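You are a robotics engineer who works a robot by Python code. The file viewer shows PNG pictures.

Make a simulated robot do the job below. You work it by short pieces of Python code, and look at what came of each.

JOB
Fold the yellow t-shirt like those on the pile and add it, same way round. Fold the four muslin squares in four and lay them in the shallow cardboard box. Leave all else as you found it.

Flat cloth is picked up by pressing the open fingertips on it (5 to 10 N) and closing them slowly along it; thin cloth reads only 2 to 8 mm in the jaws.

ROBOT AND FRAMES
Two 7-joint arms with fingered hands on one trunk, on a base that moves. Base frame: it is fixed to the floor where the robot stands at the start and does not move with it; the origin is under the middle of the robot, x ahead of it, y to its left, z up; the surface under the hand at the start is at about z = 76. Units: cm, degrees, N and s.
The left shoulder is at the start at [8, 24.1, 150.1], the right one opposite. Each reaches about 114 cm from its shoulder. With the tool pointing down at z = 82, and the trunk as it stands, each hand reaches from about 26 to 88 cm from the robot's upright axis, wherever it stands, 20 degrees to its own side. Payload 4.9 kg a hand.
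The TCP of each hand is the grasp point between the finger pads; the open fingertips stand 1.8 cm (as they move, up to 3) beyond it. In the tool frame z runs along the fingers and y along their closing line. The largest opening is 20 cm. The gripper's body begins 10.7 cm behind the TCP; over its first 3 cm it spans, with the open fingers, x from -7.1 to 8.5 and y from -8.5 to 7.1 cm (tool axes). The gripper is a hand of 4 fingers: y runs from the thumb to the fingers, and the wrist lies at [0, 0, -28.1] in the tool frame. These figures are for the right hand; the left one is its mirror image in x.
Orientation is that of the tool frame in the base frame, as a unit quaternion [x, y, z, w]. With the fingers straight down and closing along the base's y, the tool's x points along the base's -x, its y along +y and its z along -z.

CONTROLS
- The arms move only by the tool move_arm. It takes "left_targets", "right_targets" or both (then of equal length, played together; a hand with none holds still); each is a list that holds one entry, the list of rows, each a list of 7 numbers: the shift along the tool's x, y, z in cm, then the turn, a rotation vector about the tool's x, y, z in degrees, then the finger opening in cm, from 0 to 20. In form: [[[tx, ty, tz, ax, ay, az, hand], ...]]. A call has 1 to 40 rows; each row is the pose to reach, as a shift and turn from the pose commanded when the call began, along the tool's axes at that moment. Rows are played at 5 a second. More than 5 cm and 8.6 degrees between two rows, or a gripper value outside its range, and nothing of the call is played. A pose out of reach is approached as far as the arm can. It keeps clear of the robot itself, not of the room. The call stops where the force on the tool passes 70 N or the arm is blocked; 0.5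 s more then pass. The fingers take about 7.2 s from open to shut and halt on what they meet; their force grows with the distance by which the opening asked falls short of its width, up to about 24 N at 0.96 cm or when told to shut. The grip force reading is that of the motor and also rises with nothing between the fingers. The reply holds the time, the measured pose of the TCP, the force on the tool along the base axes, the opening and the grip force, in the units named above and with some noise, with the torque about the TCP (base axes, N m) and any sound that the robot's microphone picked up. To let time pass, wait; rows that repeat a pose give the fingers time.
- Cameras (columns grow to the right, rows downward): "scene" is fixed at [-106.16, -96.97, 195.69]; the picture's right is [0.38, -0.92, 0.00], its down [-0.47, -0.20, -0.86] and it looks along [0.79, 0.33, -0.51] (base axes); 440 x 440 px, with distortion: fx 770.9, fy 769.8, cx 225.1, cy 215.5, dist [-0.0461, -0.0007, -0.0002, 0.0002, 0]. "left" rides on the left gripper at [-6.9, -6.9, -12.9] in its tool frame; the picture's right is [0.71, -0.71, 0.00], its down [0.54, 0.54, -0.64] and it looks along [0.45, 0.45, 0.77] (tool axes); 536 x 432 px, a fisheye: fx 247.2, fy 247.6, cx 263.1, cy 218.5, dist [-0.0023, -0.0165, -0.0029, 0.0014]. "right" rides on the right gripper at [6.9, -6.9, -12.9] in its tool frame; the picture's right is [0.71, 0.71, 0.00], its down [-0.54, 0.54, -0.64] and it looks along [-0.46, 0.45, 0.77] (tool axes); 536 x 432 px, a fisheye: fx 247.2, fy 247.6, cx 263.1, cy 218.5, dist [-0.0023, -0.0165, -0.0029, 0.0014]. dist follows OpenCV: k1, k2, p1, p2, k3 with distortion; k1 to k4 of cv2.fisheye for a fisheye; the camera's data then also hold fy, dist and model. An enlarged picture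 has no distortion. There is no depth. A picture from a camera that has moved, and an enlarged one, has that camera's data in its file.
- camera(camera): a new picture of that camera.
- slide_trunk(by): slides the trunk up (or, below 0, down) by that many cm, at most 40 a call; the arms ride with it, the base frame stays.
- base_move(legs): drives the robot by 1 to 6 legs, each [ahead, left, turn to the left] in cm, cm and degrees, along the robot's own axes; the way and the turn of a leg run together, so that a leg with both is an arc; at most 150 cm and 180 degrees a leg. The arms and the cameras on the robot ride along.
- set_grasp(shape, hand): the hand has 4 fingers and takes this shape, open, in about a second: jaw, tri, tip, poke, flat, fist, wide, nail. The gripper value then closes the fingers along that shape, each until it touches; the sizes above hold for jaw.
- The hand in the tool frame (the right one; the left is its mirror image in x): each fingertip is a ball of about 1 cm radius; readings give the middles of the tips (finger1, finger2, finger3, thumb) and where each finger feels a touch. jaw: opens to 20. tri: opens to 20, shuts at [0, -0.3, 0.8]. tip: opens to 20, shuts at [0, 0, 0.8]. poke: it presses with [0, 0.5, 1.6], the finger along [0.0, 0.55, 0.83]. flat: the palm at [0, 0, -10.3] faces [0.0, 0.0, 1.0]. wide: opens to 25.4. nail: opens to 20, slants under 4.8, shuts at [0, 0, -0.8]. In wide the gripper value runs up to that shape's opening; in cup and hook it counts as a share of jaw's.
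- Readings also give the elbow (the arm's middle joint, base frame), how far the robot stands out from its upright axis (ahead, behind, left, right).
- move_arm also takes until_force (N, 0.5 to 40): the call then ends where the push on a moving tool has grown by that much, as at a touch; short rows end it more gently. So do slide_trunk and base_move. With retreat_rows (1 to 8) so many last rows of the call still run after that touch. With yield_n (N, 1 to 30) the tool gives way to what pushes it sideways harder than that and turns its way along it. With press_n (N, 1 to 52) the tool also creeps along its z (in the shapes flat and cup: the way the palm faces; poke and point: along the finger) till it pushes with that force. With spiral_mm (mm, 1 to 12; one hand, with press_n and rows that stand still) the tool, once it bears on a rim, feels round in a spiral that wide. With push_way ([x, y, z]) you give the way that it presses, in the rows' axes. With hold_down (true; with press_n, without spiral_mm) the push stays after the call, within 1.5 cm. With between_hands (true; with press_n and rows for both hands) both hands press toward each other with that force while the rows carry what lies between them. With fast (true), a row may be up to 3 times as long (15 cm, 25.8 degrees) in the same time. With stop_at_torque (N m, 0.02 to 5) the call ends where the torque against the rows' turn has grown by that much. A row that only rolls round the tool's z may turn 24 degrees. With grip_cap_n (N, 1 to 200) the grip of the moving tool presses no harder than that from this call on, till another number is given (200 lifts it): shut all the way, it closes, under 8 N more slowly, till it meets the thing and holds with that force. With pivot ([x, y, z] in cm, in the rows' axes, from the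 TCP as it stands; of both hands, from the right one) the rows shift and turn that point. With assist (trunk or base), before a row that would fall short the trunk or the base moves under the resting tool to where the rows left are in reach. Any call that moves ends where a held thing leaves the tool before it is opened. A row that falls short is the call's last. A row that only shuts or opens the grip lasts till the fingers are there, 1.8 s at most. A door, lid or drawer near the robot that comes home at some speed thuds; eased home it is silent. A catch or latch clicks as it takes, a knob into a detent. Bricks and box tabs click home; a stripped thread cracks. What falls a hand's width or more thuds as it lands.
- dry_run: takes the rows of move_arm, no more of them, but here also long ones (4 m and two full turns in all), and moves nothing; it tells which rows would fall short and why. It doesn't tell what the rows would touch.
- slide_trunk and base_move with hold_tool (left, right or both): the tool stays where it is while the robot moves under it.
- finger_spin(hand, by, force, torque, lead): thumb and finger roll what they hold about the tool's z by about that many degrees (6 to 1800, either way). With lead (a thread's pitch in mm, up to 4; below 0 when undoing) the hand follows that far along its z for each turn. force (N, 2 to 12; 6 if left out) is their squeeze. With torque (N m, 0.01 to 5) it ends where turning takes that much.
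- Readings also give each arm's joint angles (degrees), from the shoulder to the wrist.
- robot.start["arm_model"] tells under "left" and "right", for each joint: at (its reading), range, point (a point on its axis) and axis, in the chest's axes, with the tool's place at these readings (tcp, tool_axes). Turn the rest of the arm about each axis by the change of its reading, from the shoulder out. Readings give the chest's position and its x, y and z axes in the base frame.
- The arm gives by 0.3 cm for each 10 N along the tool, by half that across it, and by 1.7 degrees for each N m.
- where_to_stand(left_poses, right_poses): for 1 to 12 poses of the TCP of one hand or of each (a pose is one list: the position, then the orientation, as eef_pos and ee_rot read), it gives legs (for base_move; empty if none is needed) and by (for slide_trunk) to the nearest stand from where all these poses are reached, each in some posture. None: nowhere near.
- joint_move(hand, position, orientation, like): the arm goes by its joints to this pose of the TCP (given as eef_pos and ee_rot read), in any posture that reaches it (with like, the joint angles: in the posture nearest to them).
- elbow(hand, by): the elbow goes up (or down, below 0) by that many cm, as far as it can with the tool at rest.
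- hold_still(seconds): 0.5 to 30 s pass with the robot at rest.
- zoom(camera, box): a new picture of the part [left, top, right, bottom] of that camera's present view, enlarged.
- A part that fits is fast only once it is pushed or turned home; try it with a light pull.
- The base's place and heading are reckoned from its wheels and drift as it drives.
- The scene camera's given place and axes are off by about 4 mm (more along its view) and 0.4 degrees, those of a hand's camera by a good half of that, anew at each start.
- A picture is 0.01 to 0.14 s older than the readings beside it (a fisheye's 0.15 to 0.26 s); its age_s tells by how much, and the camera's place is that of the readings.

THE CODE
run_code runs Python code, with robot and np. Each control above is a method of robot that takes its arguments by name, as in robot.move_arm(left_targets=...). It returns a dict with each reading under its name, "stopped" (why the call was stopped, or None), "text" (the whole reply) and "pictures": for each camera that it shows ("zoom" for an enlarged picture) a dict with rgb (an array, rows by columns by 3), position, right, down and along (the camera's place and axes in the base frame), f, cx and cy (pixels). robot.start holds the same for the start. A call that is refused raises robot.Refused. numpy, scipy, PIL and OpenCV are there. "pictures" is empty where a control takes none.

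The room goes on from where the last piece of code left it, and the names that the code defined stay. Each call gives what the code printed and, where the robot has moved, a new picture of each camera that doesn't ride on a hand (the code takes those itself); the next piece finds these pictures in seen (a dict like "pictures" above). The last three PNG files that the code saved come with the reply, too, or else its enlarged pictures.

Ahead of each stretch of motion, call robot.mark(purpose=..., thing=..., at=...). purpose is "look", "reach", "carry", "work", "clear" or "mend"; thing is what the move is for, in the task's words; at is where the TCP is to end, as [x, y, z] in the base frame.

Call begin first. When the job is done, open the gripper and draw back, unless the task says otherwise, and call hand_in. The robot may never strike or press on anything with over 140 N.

Request:
begin()

```text
The code runs in /workdir/runs/start0.
time: 0.0
left_eef_pos: [58.79, 1.28, 93.45]
left_ee_rot: [0.0, 1.0, 0.001, 0.0]
left_ft_force: [0.0, 0.0, 0.0]
left_wrist_torque: [0.0, 0.0, 0.0]
left_opening: 19.98
left_finger_force: 0.1
left_shape: jaw
left_fingertips: [[-11.06, 0.01, 0.84], [0.01, 11.05, 0.8], [11.02, -0.03, 0.82], [0.06, -11.01, 0.78]]
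left_joint angles: [-79.7, 46.9, 89.3, 99.3, -47.2, -96.7, 73.4]
left_elbow: [17.9, -7.3, 119.6]
right_eef_pos: [58.16, -56.88, 93.05]
right_ee_rot: [0.0, 1.0, 0.0, -0.001]
right_ft_force: [0.0, 0.0, 0.0]
right_wrist_torque: [0.0, 0.0, 0.0]
right_opening: 19.98
right_finger_force: 0.0
right_shape: jaw
right_fingertips: [[10.84, 0.0, 0.73], [-0.01, 10.85, 0.82], [-10.9, 0.03, 0.78], [-0.03, -11.0, 0.78]]
right_joint angles: [82.2, 45.2, -81.1, 91.6, 44.8, -97.3, -87.4]
right_elbow: [16.4, -55.4, 119.1]
trunk travel left (down, up): [-51.9, 32.1]
robot x, y, heading: [0.24, 0.08, -0.1]
stands out: [71.0, 30.0, 34.0, 69.0]
chest position: [0.49, -0.46, 150.12]
chest axes: [[1.0, -0.0001, -0.0033], [0.0001, 1.0, 0.0031], [0.0033, -0.0031, 1.0]]
at 0 s; pictures: scene
```

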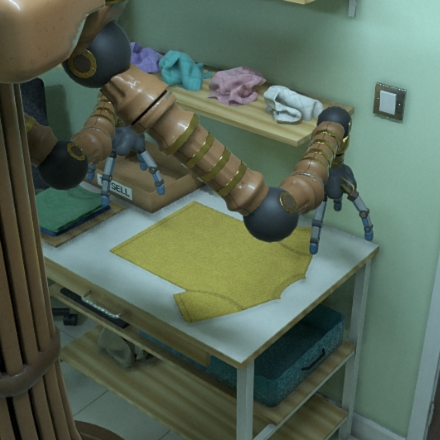

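```python
import pickle
from PIL import Image
print(robot.start.keys())
print(robot.start['text'] if 'text' in robot.start else '')
P={}
for c in ['scene','left','right']:
    r=robot.camera(camera=c)
    p=r['pictures'][c]
    P[c]=p
    print(c,{k:v for k,v in p.items() if k!='rgb'})
    im=Image.fromarray(p['rgb']); im=im.resize((im.width*2,im.height*2),Image.LANCZOS); im.save(f'{c}.png')
print(robot.start['arm_model'])
```

```text
dict_keys(['stopped', 'text', 'time', 'left_eef_pos', 'left_ee_rot', 'left_ft_force', 'left_wrist_torque', 'left_opening', 'left_finger_force', 'left_shape', 'left_fingertips', 'left_joint angles', 'left_elbow', 'right_eef_pos', 'right_ee_rot', 'right_ft_force', 'right_wrist_torque', 'right_opening', 'right_finger_force', 'right_shape', 'right_fingertips', 'right_joint angles', 'right_elbow', 'trunk travel left (down, up)', 'robot x, y, heading', 'stands out', 'chest position', 'chest axes', 'pictures', 'arm_model'])
time: 0.0
left_eef_pos: [58.79, 1.28, 93.45]
left_ee_rot: [0.0, 1.0, 0.001, 0.0]
left_ft_force: [0.0, 0.0, 0.0]
left_wrist_torque: [0.0, 0.0, 0.0]
left_opening: 19.98
left_finger_force: 0.1
left_shape: jaw
left_fingertips: [[-11.06, 0.01, 0.84], [0.01, 11.05, 0.8], [11.02, -0.03, 0.82], [0.06, -11.01, 0.78]]
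left_joint angles: [-79.7, 46.9, 89.3, 99.3, -47.2, -96.7, 73.4]
left_elbow: [17.9, -7.3, 119.6]
right_eef_pos: [58.16, -56.88, 93.05]
right_ee_rot: [0.0, 1.0, 0.0, -0.001]
right_ft_force: [0.0, 0.0, 0.0]
right_wrist_torque: [0.0, 0.0, 0.0]
right_opening: 19.98
right_finger_force: 0.0
right_shape: jaw
right_fingertips: [[10.84, 0.0, 0.73], [-0.01, 10.85, 0.82], [-10.9, 0.03, 0.78], [-0.03, -11.0, 0.78]]
right_joint angles: [82.2, 45.2, -81.1, 91.6, 44.8, -97.3, -87.4]
right_elbow: [16.4, -55.4, 119.1]
trunk travel left (down, up): [-51.9, 32.1]
robot x, y, heading: [0.24, 0.08, -0.1]
stands out: [71.0, 30.0, 34.0, 69.0]
chest position: [0.49, -0.46, 150.12]
chest axes: [[1.0, -0.0001, -0.0033], [0.0001, 1.0, 0.0031], [0.0033, -0.0031, 1.0]]
scene {'position': array([-106.16,  -96.97,  195.69]), 'right': array([ 0.3809, -0.9246,  0.    ]), 'down': array([-0.4745, -0.1955, -0.8583]), 'along': array([ 0.7936,  0.3269, -0.5132]), 'f': 770.9, 'cx': 225.1, 'cy': 215.5, 'fy': 769.8, 'dist': array([-0.0461, -0.0007, -0.0002,  0.0002,  0.    ]), 'model': 'radial', 'age_s': 0.109}
left {'position': array([ 65.74,  -5.72, 106.37]), 'right': array([-0.7076, -0.7066, -0.0012]), 'down': array([-0.5412,  0.5409,  0.6439]), 'along': array([-0.4543,  0.4563, -0.765 ]), 'f': 247.2, 'cx': 263.1, 'cy': 218.5, 'fy': 247.6, 'dist': array([-0.0023, -0.0165, -0.0029,  0.0014]), 'model': 'fisheye', 'age_s': 0.213}
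right {'position': array([ 51.17, -63.82, 105.94]), 'right': array([-7.060e-01,  7.082e-01,  7.000e-04]), 'down': array([0.5432, 0.5408, 0.6422]), 'along': array([ 0.4544,  0.4538, -0.7665]), 'f': 247.2, 'cx': 263.1, 'cy': 218.5, 'fy': 247.6, 'dist': array([-0.0023, -0.0165, -0.0029,  0.0014]), 'model': 'fisheye', 'age_s': 0.195}
{'left': {'at': [-79.67, 46.89, 89.3, 99.25, -47.2, -96.66, 73.39], 'range': [[-107.0, 107.0], [-66.0, 124.0], [-147.0, 147.0], [2.0, 147.0], [-164.0, 164.0], [-115.0, 115.0], [-172.0, 172.0]], 'point': [[7.47, 24.59, 11.0], [7.51, 24.55, -0.03], [9.29, 14.89, -9.17], [17.54, -6.95, -30.43], [31.3, -6.02, -31.61], [58.0, 1.98, -28.21], [58.04, 1.95, -35.21]], 'axis': [[-0.0033, 0.0031, 1.0], [-0.9838, -0.1794, -0.0027], [-0.1332, 0.7203, 0.6808], [0.1082, -0.6722, 0.7324], [-0.9509, -0.2848, -0.1209], [0.2862, -0.9582, 0.006], [-0.0065, 0.0043, 1.0]], 'slides': [False, False, False, False, False, False, False], 'tcp': [58.18, 1.86, -56.28], 'tool_axes': [[-1.0, -0.0003, -0.0065], [-0.0003, 1.0, -0.0043], [0.0065, -0.0043, -1.0]]}, 'right': {'at': [82.24, 45.18, -81.09, 91.57, 44.78, -97.31, -87.42], 'range': [[-107.0, 107.0], [-66.0, 124.0], [-147.0, 147.0], [2.0, 147.0], [-164.0, 164.0], [-115.0, 115.0], [-172.0, 172.0]], 'point': [[7.47, -23.6, 11.14], [7.51, -23.64, 0.11], [8.82, -33.09, -9.31], [16.01, -55.06, -30.83], [29.6, -57.38, -31.98], [57.4, -56.13, -28.26], [57.44, -56.17, -35.26]], 'axis': [[0.0033, -0.0031, -1.0], [-0.9908, -0.135, -0.0028], [0.0981, -0.705, -0.7024], [-0.0618, -0.7087, 0.7028], [0.9902, 0.0448, 0.1323], [0.0443, -0.999, 0.0065], [0.0054, -0.0063, -1.0]], 'slides': [False, False, False, False, False, False, False], 'tcp': [57.55, -56.3, -56.33], 'tool_axes': [[-1.0, 0.0007, -0.0054], [0.0007, 1.0, -0.0063], [0.0054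, -0.0063, -1.0]]}}
at 0 s; pictures: scene.png, left.png, right.png
```

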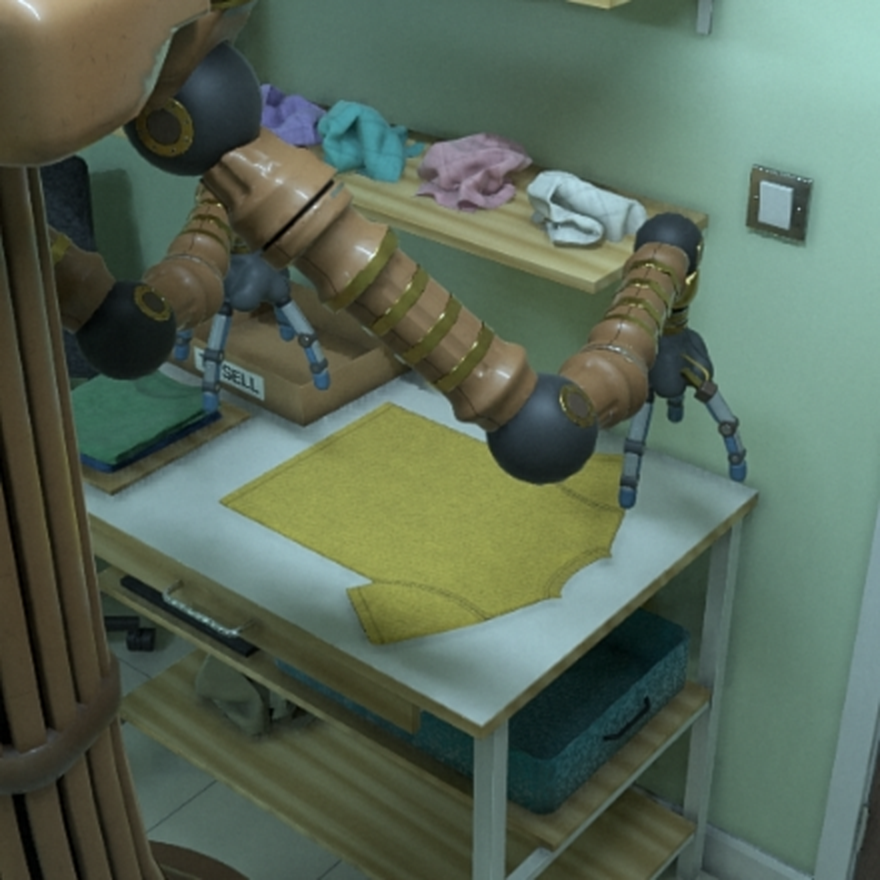

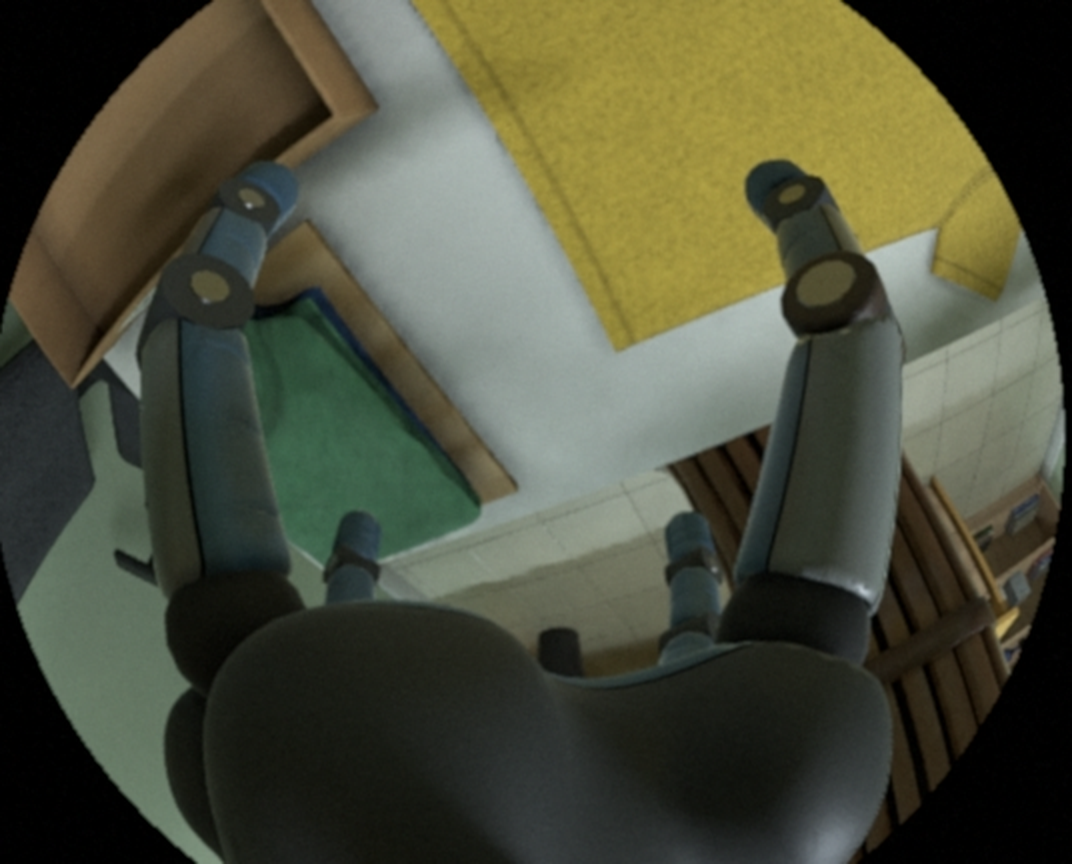

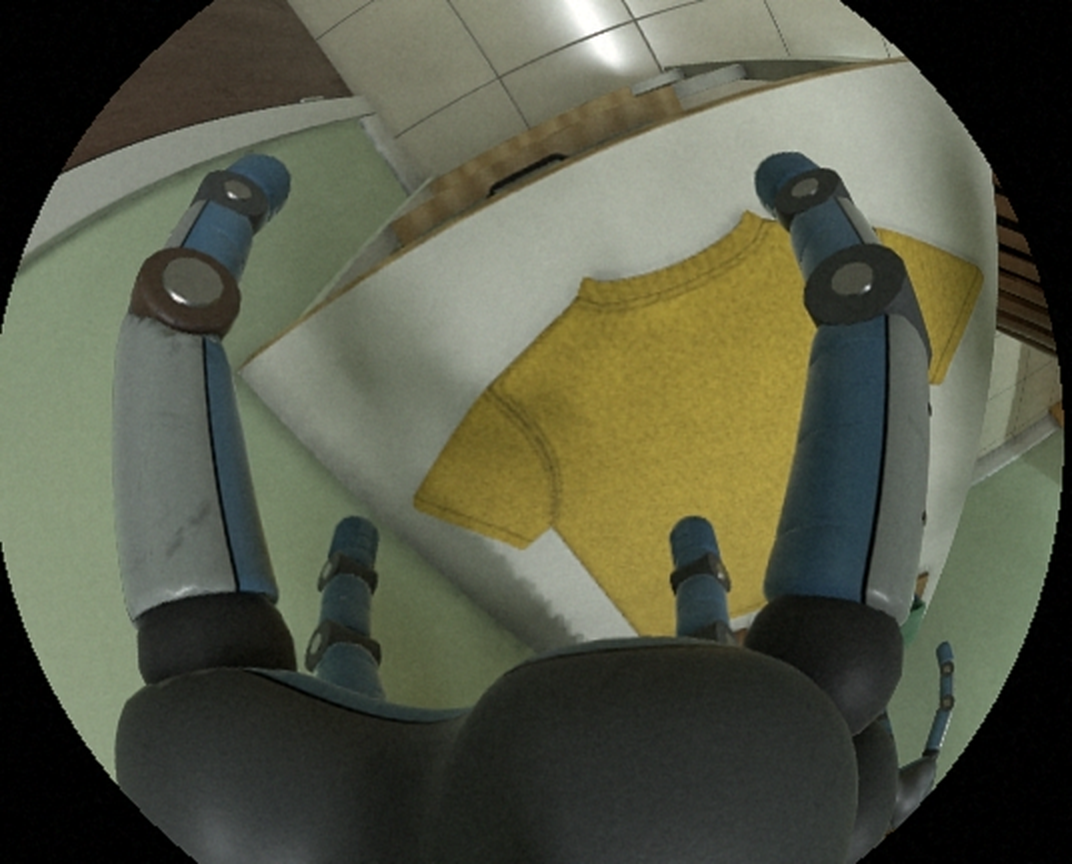

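```python
import cv2
from scipy.spatial.transform import Rotation as Rot
def proj(p,X):
    X=np.atleast_2d(np.array(X,float))-np.array(p['position'])
    R=np.array([p['right'],p['down'],p['along']])
    c=X@R.T
    fx=p['f'];fy=p.get('fy',fx); model=p.get('model',None)
    if model=='fisheye':
        r=np.hypot(c[:,0],c[:,1])+1e-9; th=np.arctan2(r,c[:,2]); k=p['dist']
        td=th*(1+k[0]*th**2+k[1]*th**4+k[2]*th**6+k[3]*th**8)
        u=fx*td*c[:,0]/r+p['cx']; v=fy*td*c[:,1]/r+p['cy']
        bad=th>1.35
        u[bad]=-1000;v[bad]=-1000
    else:
        z=np.maximum(c[:,2],1e-3)
        x=c[:,0]/z;y=c[:,1]/z
        if model=='radial':
            k=p['dist'];r2=x*x+y*y;s=1+k[0]*r2+k[1]*r2*r2+k[4]*r2**3
            x,y=x*s+2*k[2]*x*y+k[3]*(r2+2*x*x),y*s+k[2]*(r2+2*y*y)+2*k[3]*x*y
        u=fx*x+p['cx'];v=fy*y+p['cy']
    return np.stack([u,v],1)
def ray(p,u,v):
    fx=p['f'];fy=p.get('fy',fx); model=p.get('model',None)
    x=(u-p['cx'])/fx;y=(v-p['cy'])/fy
    if model=='fisheye':
        k=p['dist'];td=np.hypot(x,y);th=td
        for _ in range(30): th=td/(1+k[0]*th**2+k[1]*th**4+k[2]*th**6+k[3]*th**8)
        c=np.array([np.sin(th)*x/(td+1e-12),np.sin(th)*y/(td+1e-12),np.cos(th)])
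    else:
        if model=='radial':
            K=np.array([[fx,0,p['cx']],[0,fy,p['cy']],[0,0,1]])
            x,y=cv2.undistortPoints(np.array([[[u,v]]],float),K,np.array(p['dist']))[0,0]
        c=np.array([x,y,1.]);c/=np.linalg.norm(c)
    R=np.array([p['right'],p['down'],p['along']])
    return np.array(p['position'],float),c@R
def hit(p,u,v,z):
    o,d=ray(p,u,v);return o+d*(z-o[2])/d[2]
def tri(obs):
    A=np.zeros((3,3));b=np.zeros(3);L=[]
    for p,u,v in obs:
        o,d=ray(p,u,v);M=np.eye(3)-np.outer(d,d);A+=M;b+=M@o;L.append((o,M))
    X=np.linalg.solve(A,b)
    return X.round(2),[round(float(np.linalg.norm(M@(X-o))),2) for o,M in L]
def ortho(p,z,xr,yr,s=8,grid=10,name=None,pts=None):
    # picture: up = +x, left = +y
    xs=np.arange(xr[1],xr[0],-1/s);ys=np.arange(yr[1],yr[0],-1/s)
    Y,X=np.meshgrid(ys,xs)
    uv=proj(p,np.stack([X.ravel(),Y.ravel(),np.full(X.size,z)],1)).astype(np.float32)
    im=cv2.remap(np.ascontiguousarray(p['rgb']),uv[:,0].reshape(X.shape),uv[:,1].reshape(X.shape),cv2.INTER_CUBIC)
    if grid:
        ov=im.copy()
        for x in range(int(np.ceil(xr[0]/grid)*grid),int(xr[1])+1,grid):
            r=int(round((xr[1]-x)*s));cv2.line(ov,(0,r),(im.shape[1],r),(255,0,0),1)
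        for y in range(int(np.ceil(yr[0]/grid)*grid),int(yr[1])+1,grid):
            c=int(round((yr[1]-y)*s));cv2.line(ov,(c,0),(c,im.shape[0]),(255,0,0),1)
        im=cv2.addWeighted(im,0.7,ov,0.3,0)
        for x in range(int(np.ceil(xr[0]/grid)*grid),int(xr[1])+1,grid):
            r=int(round((xr[1]-x)*s));cv2.putText(im,str(x),(2,r-2),0,0.45,(255,255,255),1,cv2.LINE_AA)
        for y in range(int(np.ceil(yr[0]/grid)*grid),int(yr[1])+1,grid):
            c=int(round((yr[1]-y)*s));cv2.putText(im,str(y),(c+2,12),0,0.45,(255,255,255),1,cv2.LINE_AA)
    if pts is not None:
        for q in pts:
            cv2.circle(im,(int((yr[1]-q[1])*s),int((xr[1]-q[0])*s)),4,(255,0,255),1)
    if name: Image.fromarray(im).save(name)
    return im
def save(p,name,k=2,gain=1.0):
    a=np.clip(p['rgb'].astype(float)*gain,0,255).astype(np.uint8)
    im=Image.fromarray(a)
    if k!=1: im=im.resize((int(im.width*k),int(im.height*k)),Image.LANCZOS)
    im.save(name)
def cam(c):
    return robot.camera(camera=c)['pictures'][c]
def zoom(c,box):
    return robot.zoom(camera=c,box=box)['pictures']['zoom']
z1=zoom('scene',[20,140,150,270]); print({k:v for k,v in z1.items() if k!='rgb'},z1['rgb'].shape)
save(z1,'z1.png',2,1.4)
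z2=zoom('scene',[120,20,340,160]); save(z2,'z2.png',2,1.3)
ortho(P['scene'],76,(10,110),(-80,60),7,10,'o.png')
```

```text
{'position': array([-106.16,  -96.97,  195.69]), 'right': array([ 0.3809, -0.9246,  0.    ]), 'down': array([-0.4745, -0.1955, -0.8583]), 'along': array([ 0.7936,  0.3269, -0.5132]), 'f': 2592.4, 'cx': 692.4, 'cy': 255.2, 'age_s': 0.109} (440, 440, 3)
at 0 s; pictures: z1.png, z2.png, o.png
```

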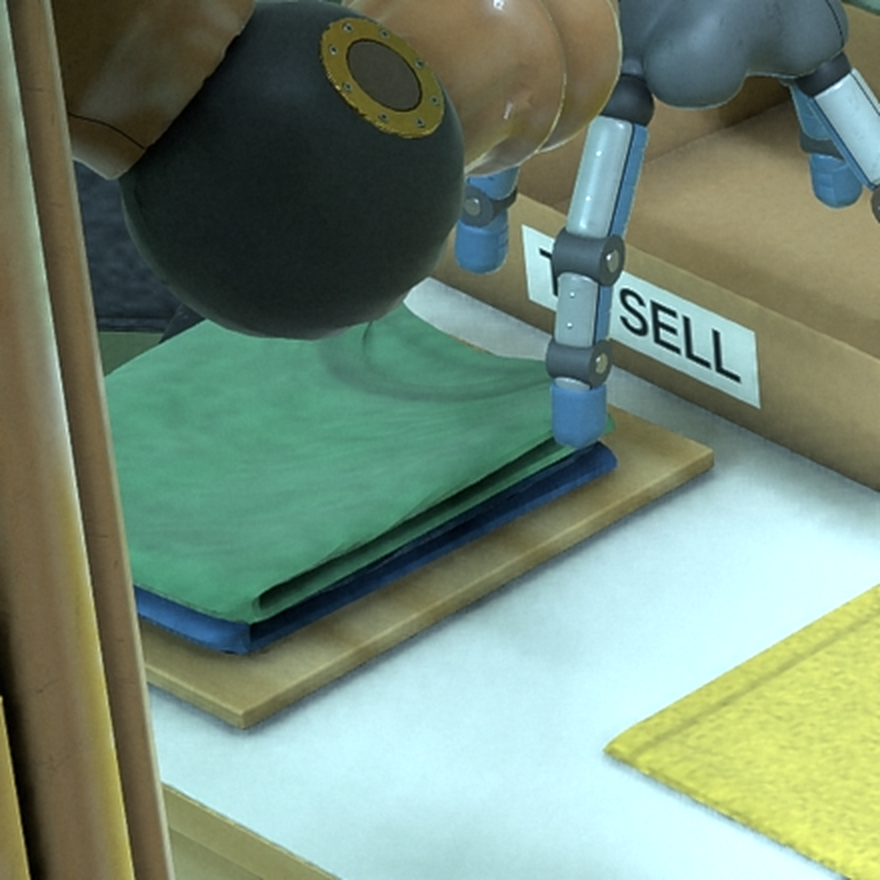

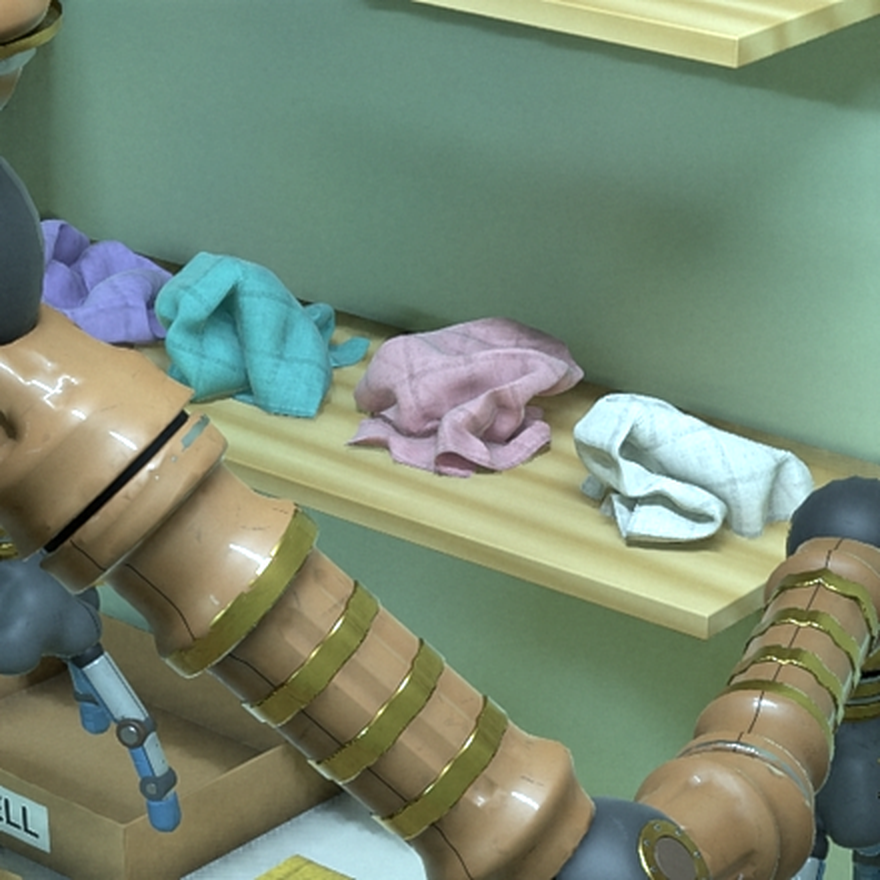

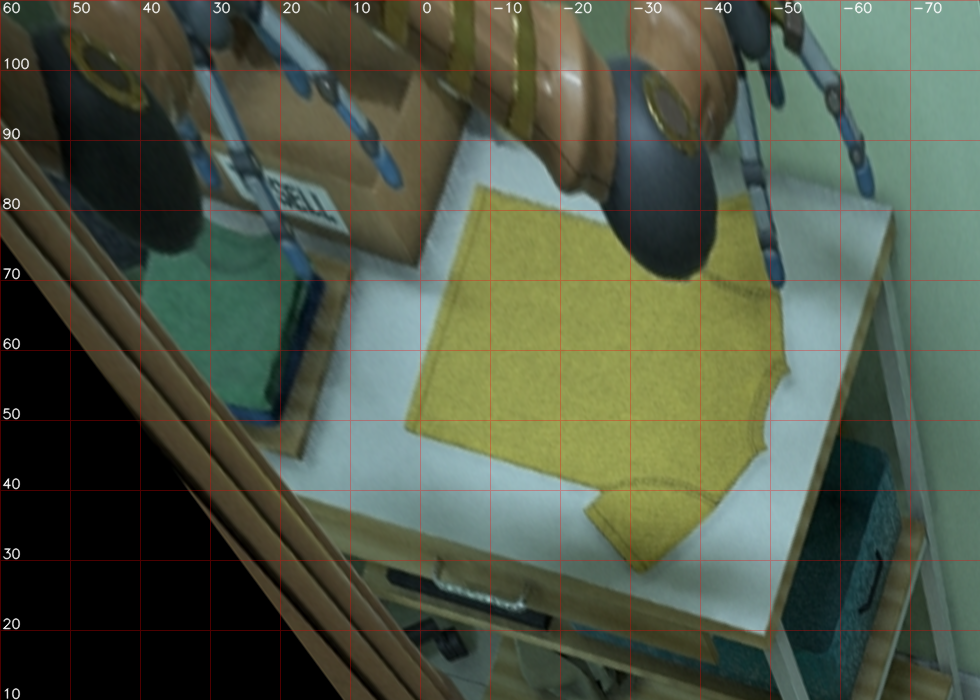

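```python
z=zoom('scene',[35,175,115,255]); save(z,'z1.png',2,1.7)
z=zoom('left',[110,90,280,300]); save(z,'z2.png',2,1.6)
z=zoom('scene',[230,230,330,330]); save(z,'z3.png',2,1.3)
```

```text
at 0 s; pictures: z1.png, z2.png, z3.png
```

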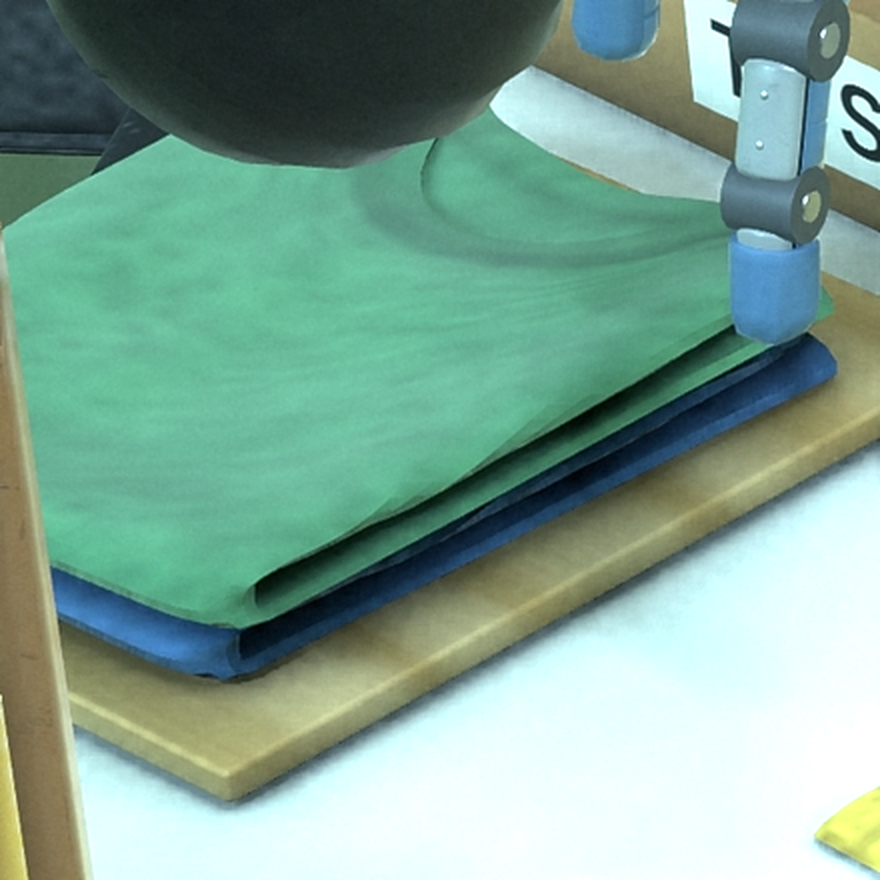

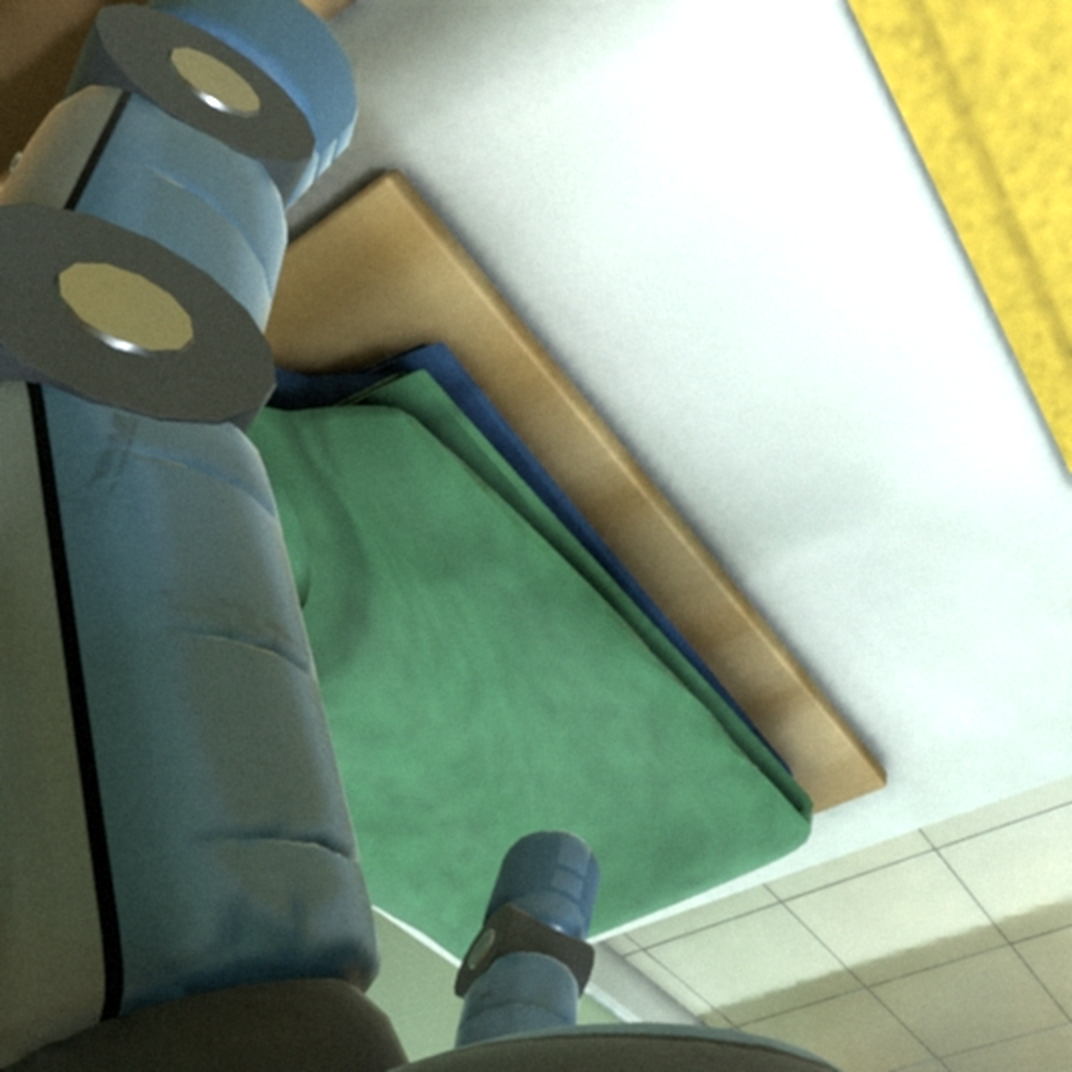

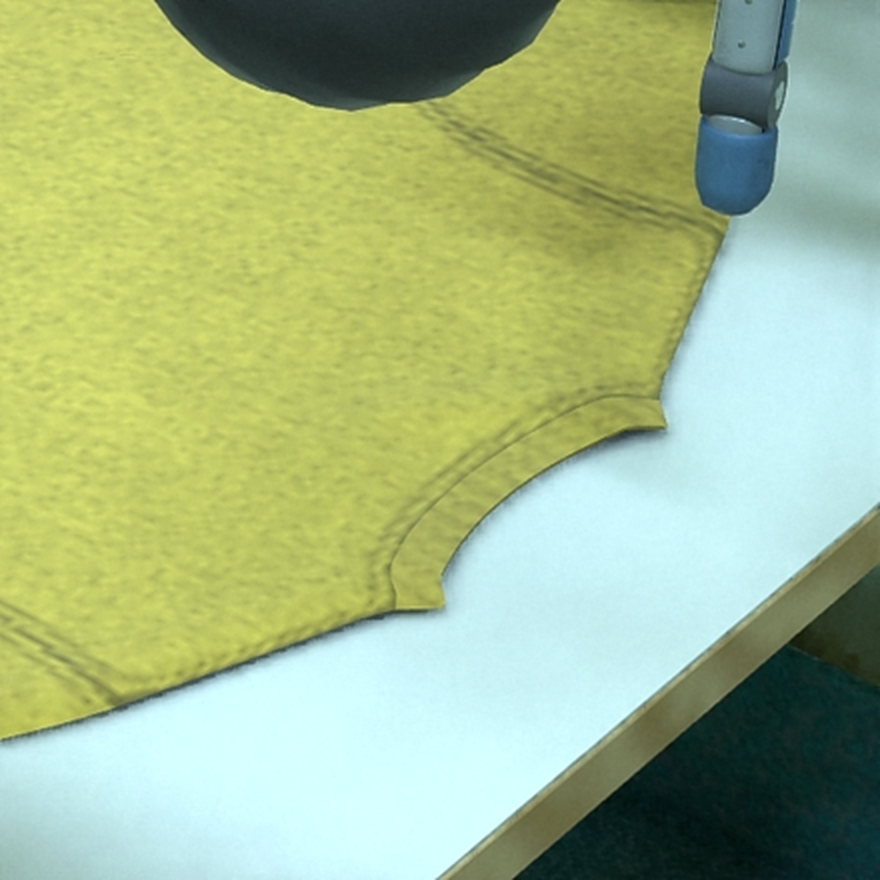

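```python
ortho(P['left'],76,(20,110),(-50,60),8,10,'o1.png')
ortho(P['right'],76,(10,100),(-80,20),8,10,'o2.png')
z=zoom('right',[260,80,420,200]); save(z,'z3.png',2,1.2)
```

```text
at 0 s; pictures: o1.png, o2.png, z3.png
```

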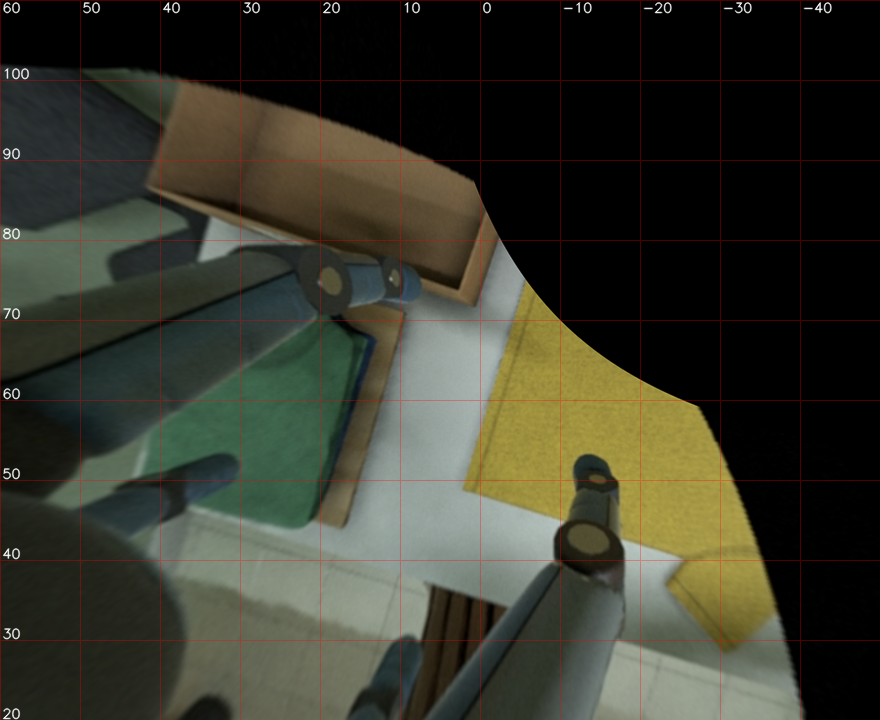

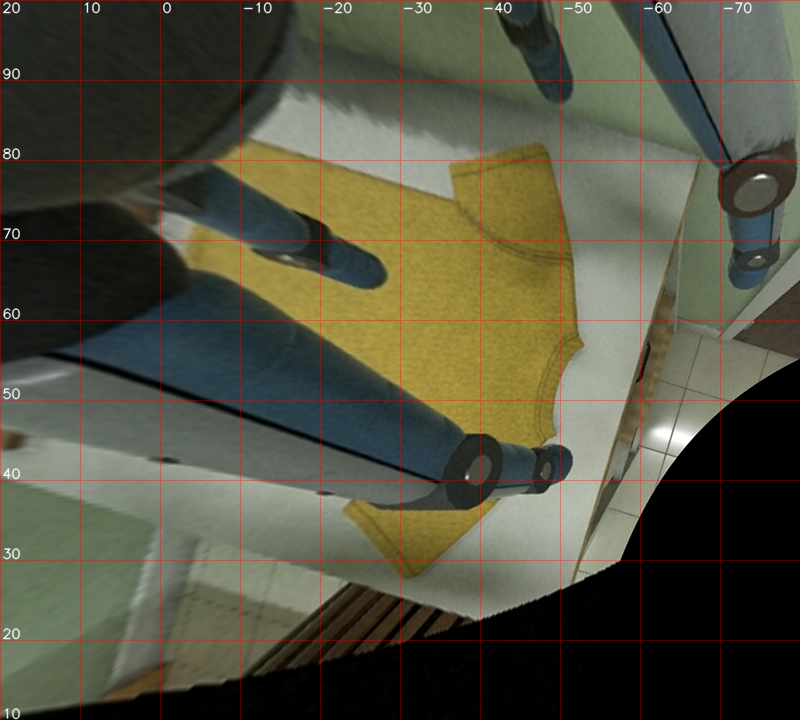

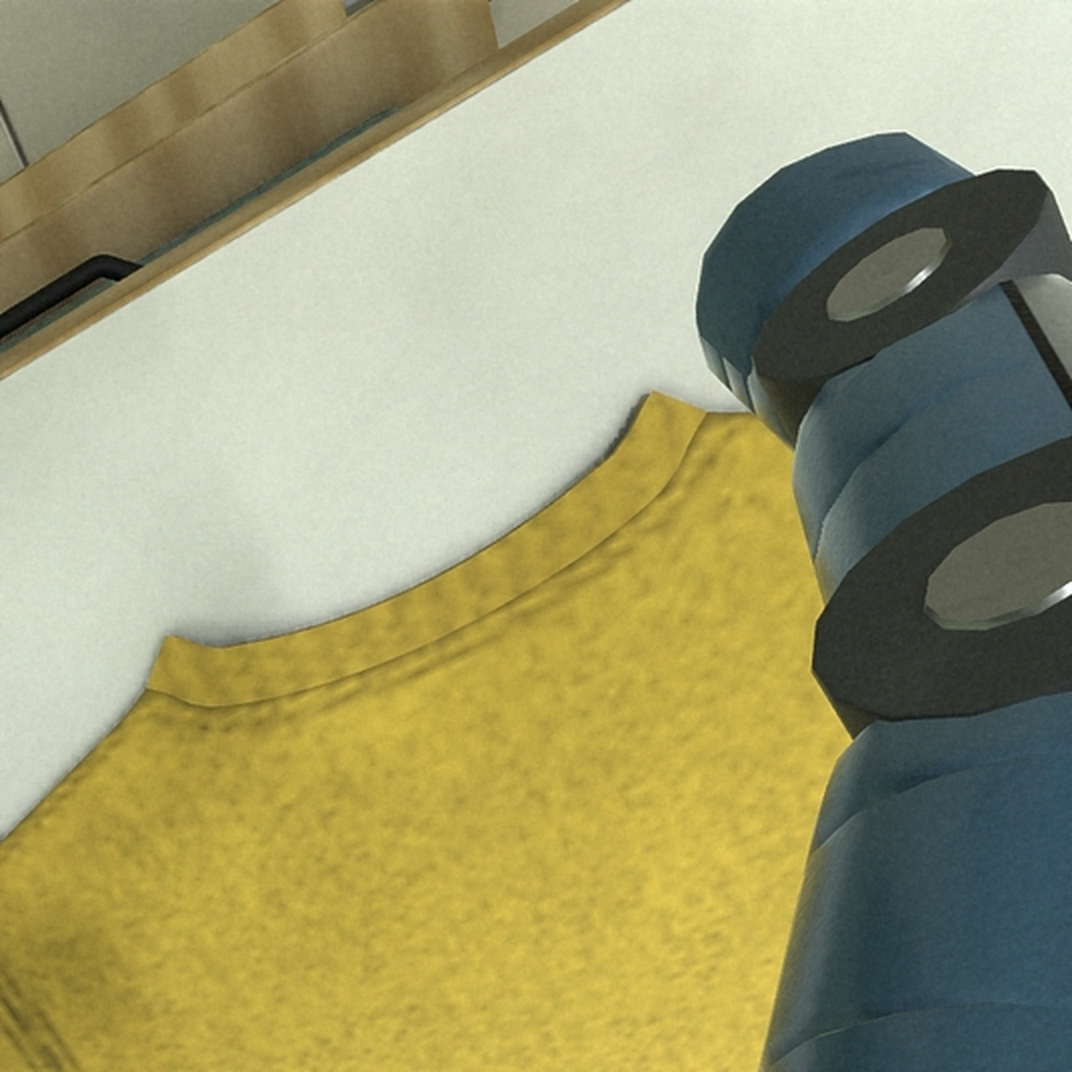

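```python
S=P['scene']
ANG=-16.3
RT=Rot.from_euler('z',ANG,degrees=True)
def T2B(p): return RT.apply(np.array(p,float))
def B2T(p): return RT.inv().apply(np.array(p,float))
def tcam(p):
    q=dict(p)
    for k in ['position','right','down','along']: q[k]=B2T(p[k])
    return q
def hitu(p,u,v,axis,val):
    o,d=ray(p,u,v);return o+d*(val-o[axis])/d[axis]
St,Lt,Rt_=tcam(P['scene']),tcam(P['left']),tcam(P['right'])
print('hem near corner',tri([(St,110,250),(Lt,309,175.5)]))
print('far right table corner',tri([(St,379.5,247),(Rt_,120,186)]))
print('collar',tri([(St,305.5,278.5),(Rt_,291.5,139)]),tri([(St,280,299),(Rt_,375,105.5)]))
print('box corner bottom',tri([(St,151.5,212),(Lt,189,53)]))
print('board corner',tri([(St,56,244),(Lt,259,244.5)]))
z=zoom('scene',[260,70,380,190]); save(z,'z1.png',2,1.1); zs=tcam(z)
z=zoom('scene',[220,0,380,160]); save(z,'z2.png',2,1.1); zs2=tcam(z)
ortho(St,76,(20,110),(-55,70),8,10,'o1.png')
```

```text
hem near corner (array([46.34, 15.62, 76.15]), [0.07, 0.07])
far right table corner (array([ 97.79, -41.6 ,  74.16]), [0.1, 0.1])
collar (array([ 69.51, -34.8 ,  75.9 ]), [0.04, 0.04]) (array([ 57.61, -34.75,  76.18]), [0.18, 0.18])
box corner bottom (array([68.67, 20.61, 76.4 ]), [0.02, 0.02])
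board corner (array([38.06, 28.53, 76.92]), [0.2, 0.2])
at 0 s; pictures: z1.png, z2.png, o1.png
```

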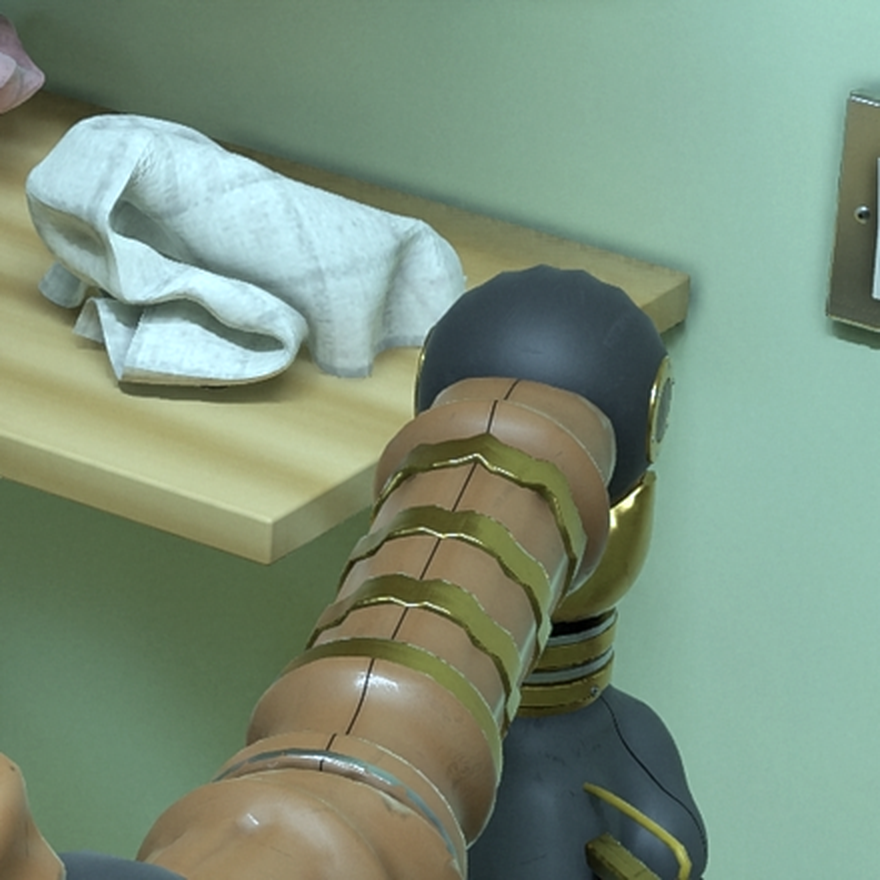

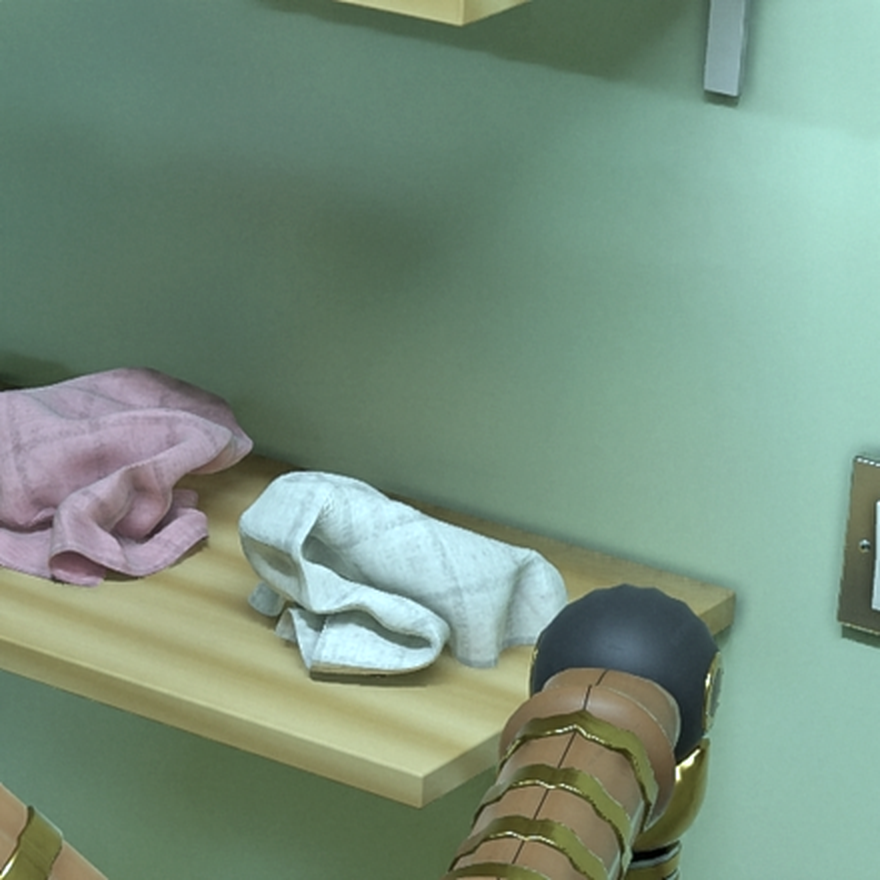

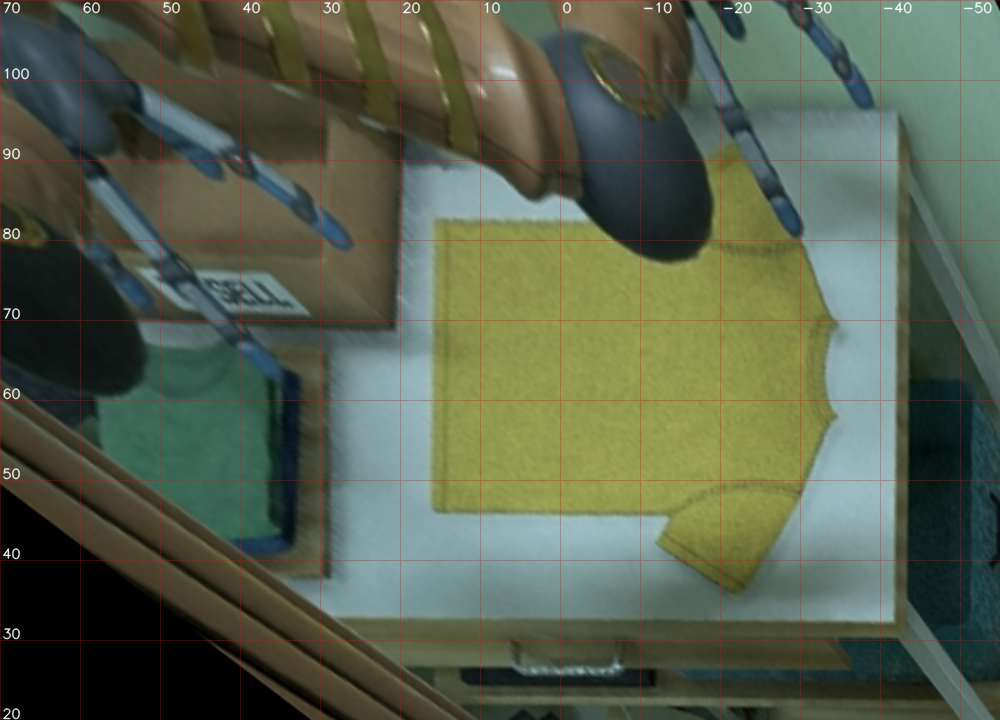

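```python
for uw in [96.3,98,100,102]:
    b=hitu(zs,345,136.5,0,uw); f=hit(zs,136,260,b[2]); fb=hitu(zs,136,281.5,0,f[0])
    b2=hitu(zs2,735/2,590/2,0,uw)
    up=hitu(zs2,463/2,24/2,0,f[0])
    print(uw,b.round(1),f.round(1),fb.round(1),b2.round(1),up.round(1), hitu(zs2,720/2,98/2,0,uw).round(1))
# wall/floor line
for px in [(735/2,870/2),(810/2,862/2),(715/2,845/2)]: print('floor',hit(St,px[0],px[1],0).round(1))
z=zoom('scene',[330,360,410,440]); save(z,'z1.png',2,1.6); zf=tcam(z)
z=zoom('scene',[80,130,220,270]); save(z,'z2.png',2,1.4); zb=tcam(z)
z=zoom('right',[120,0,280,160]); save(z,'z3.png',2,1.2); zr=tcam(z)
```

```text
96.3 [ 96.3 -30.2 115. ] [ 69.3 -30.1 115. ] [ 69.3 -30.2 113.5] [ 96.3 -30.2 115. ] [ 69.3 -30.1 148.6] [ 96.3 -27.  138.8]
98 [ 98.  -29.3 114.2] [ 70.7 -29.2 114.2] [ 70.7 -29.3 112.7] [ 98.  -29.3 114.2] [ 70.7 -29.2 148.1] [ 98.  -26.1 138.2]
100 [100.  -28.2 113.3] [ 72.4 -28.1 113.3] [ 72.4 -28.2 111.7] [100.  -28.2 113.3] [ 72.4 -28.1 147.6] [100.  -25.  137.5]
102 [102.  -27.1 112.4] [ 74.1 -27.  112.4] [ 74.1 -27.1 110.7] [102.  -27.1 112.4] [ 74.1 -27.  147. ] [102.  -23.8 136.9]
floor [ 98.3 -45.7   0. ]
floor [107.8 -54.7   0. ]
floor [101.2 -40.1  -0. ]
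at 0 s; pictures: z1.png, z2.png, z3.png
```

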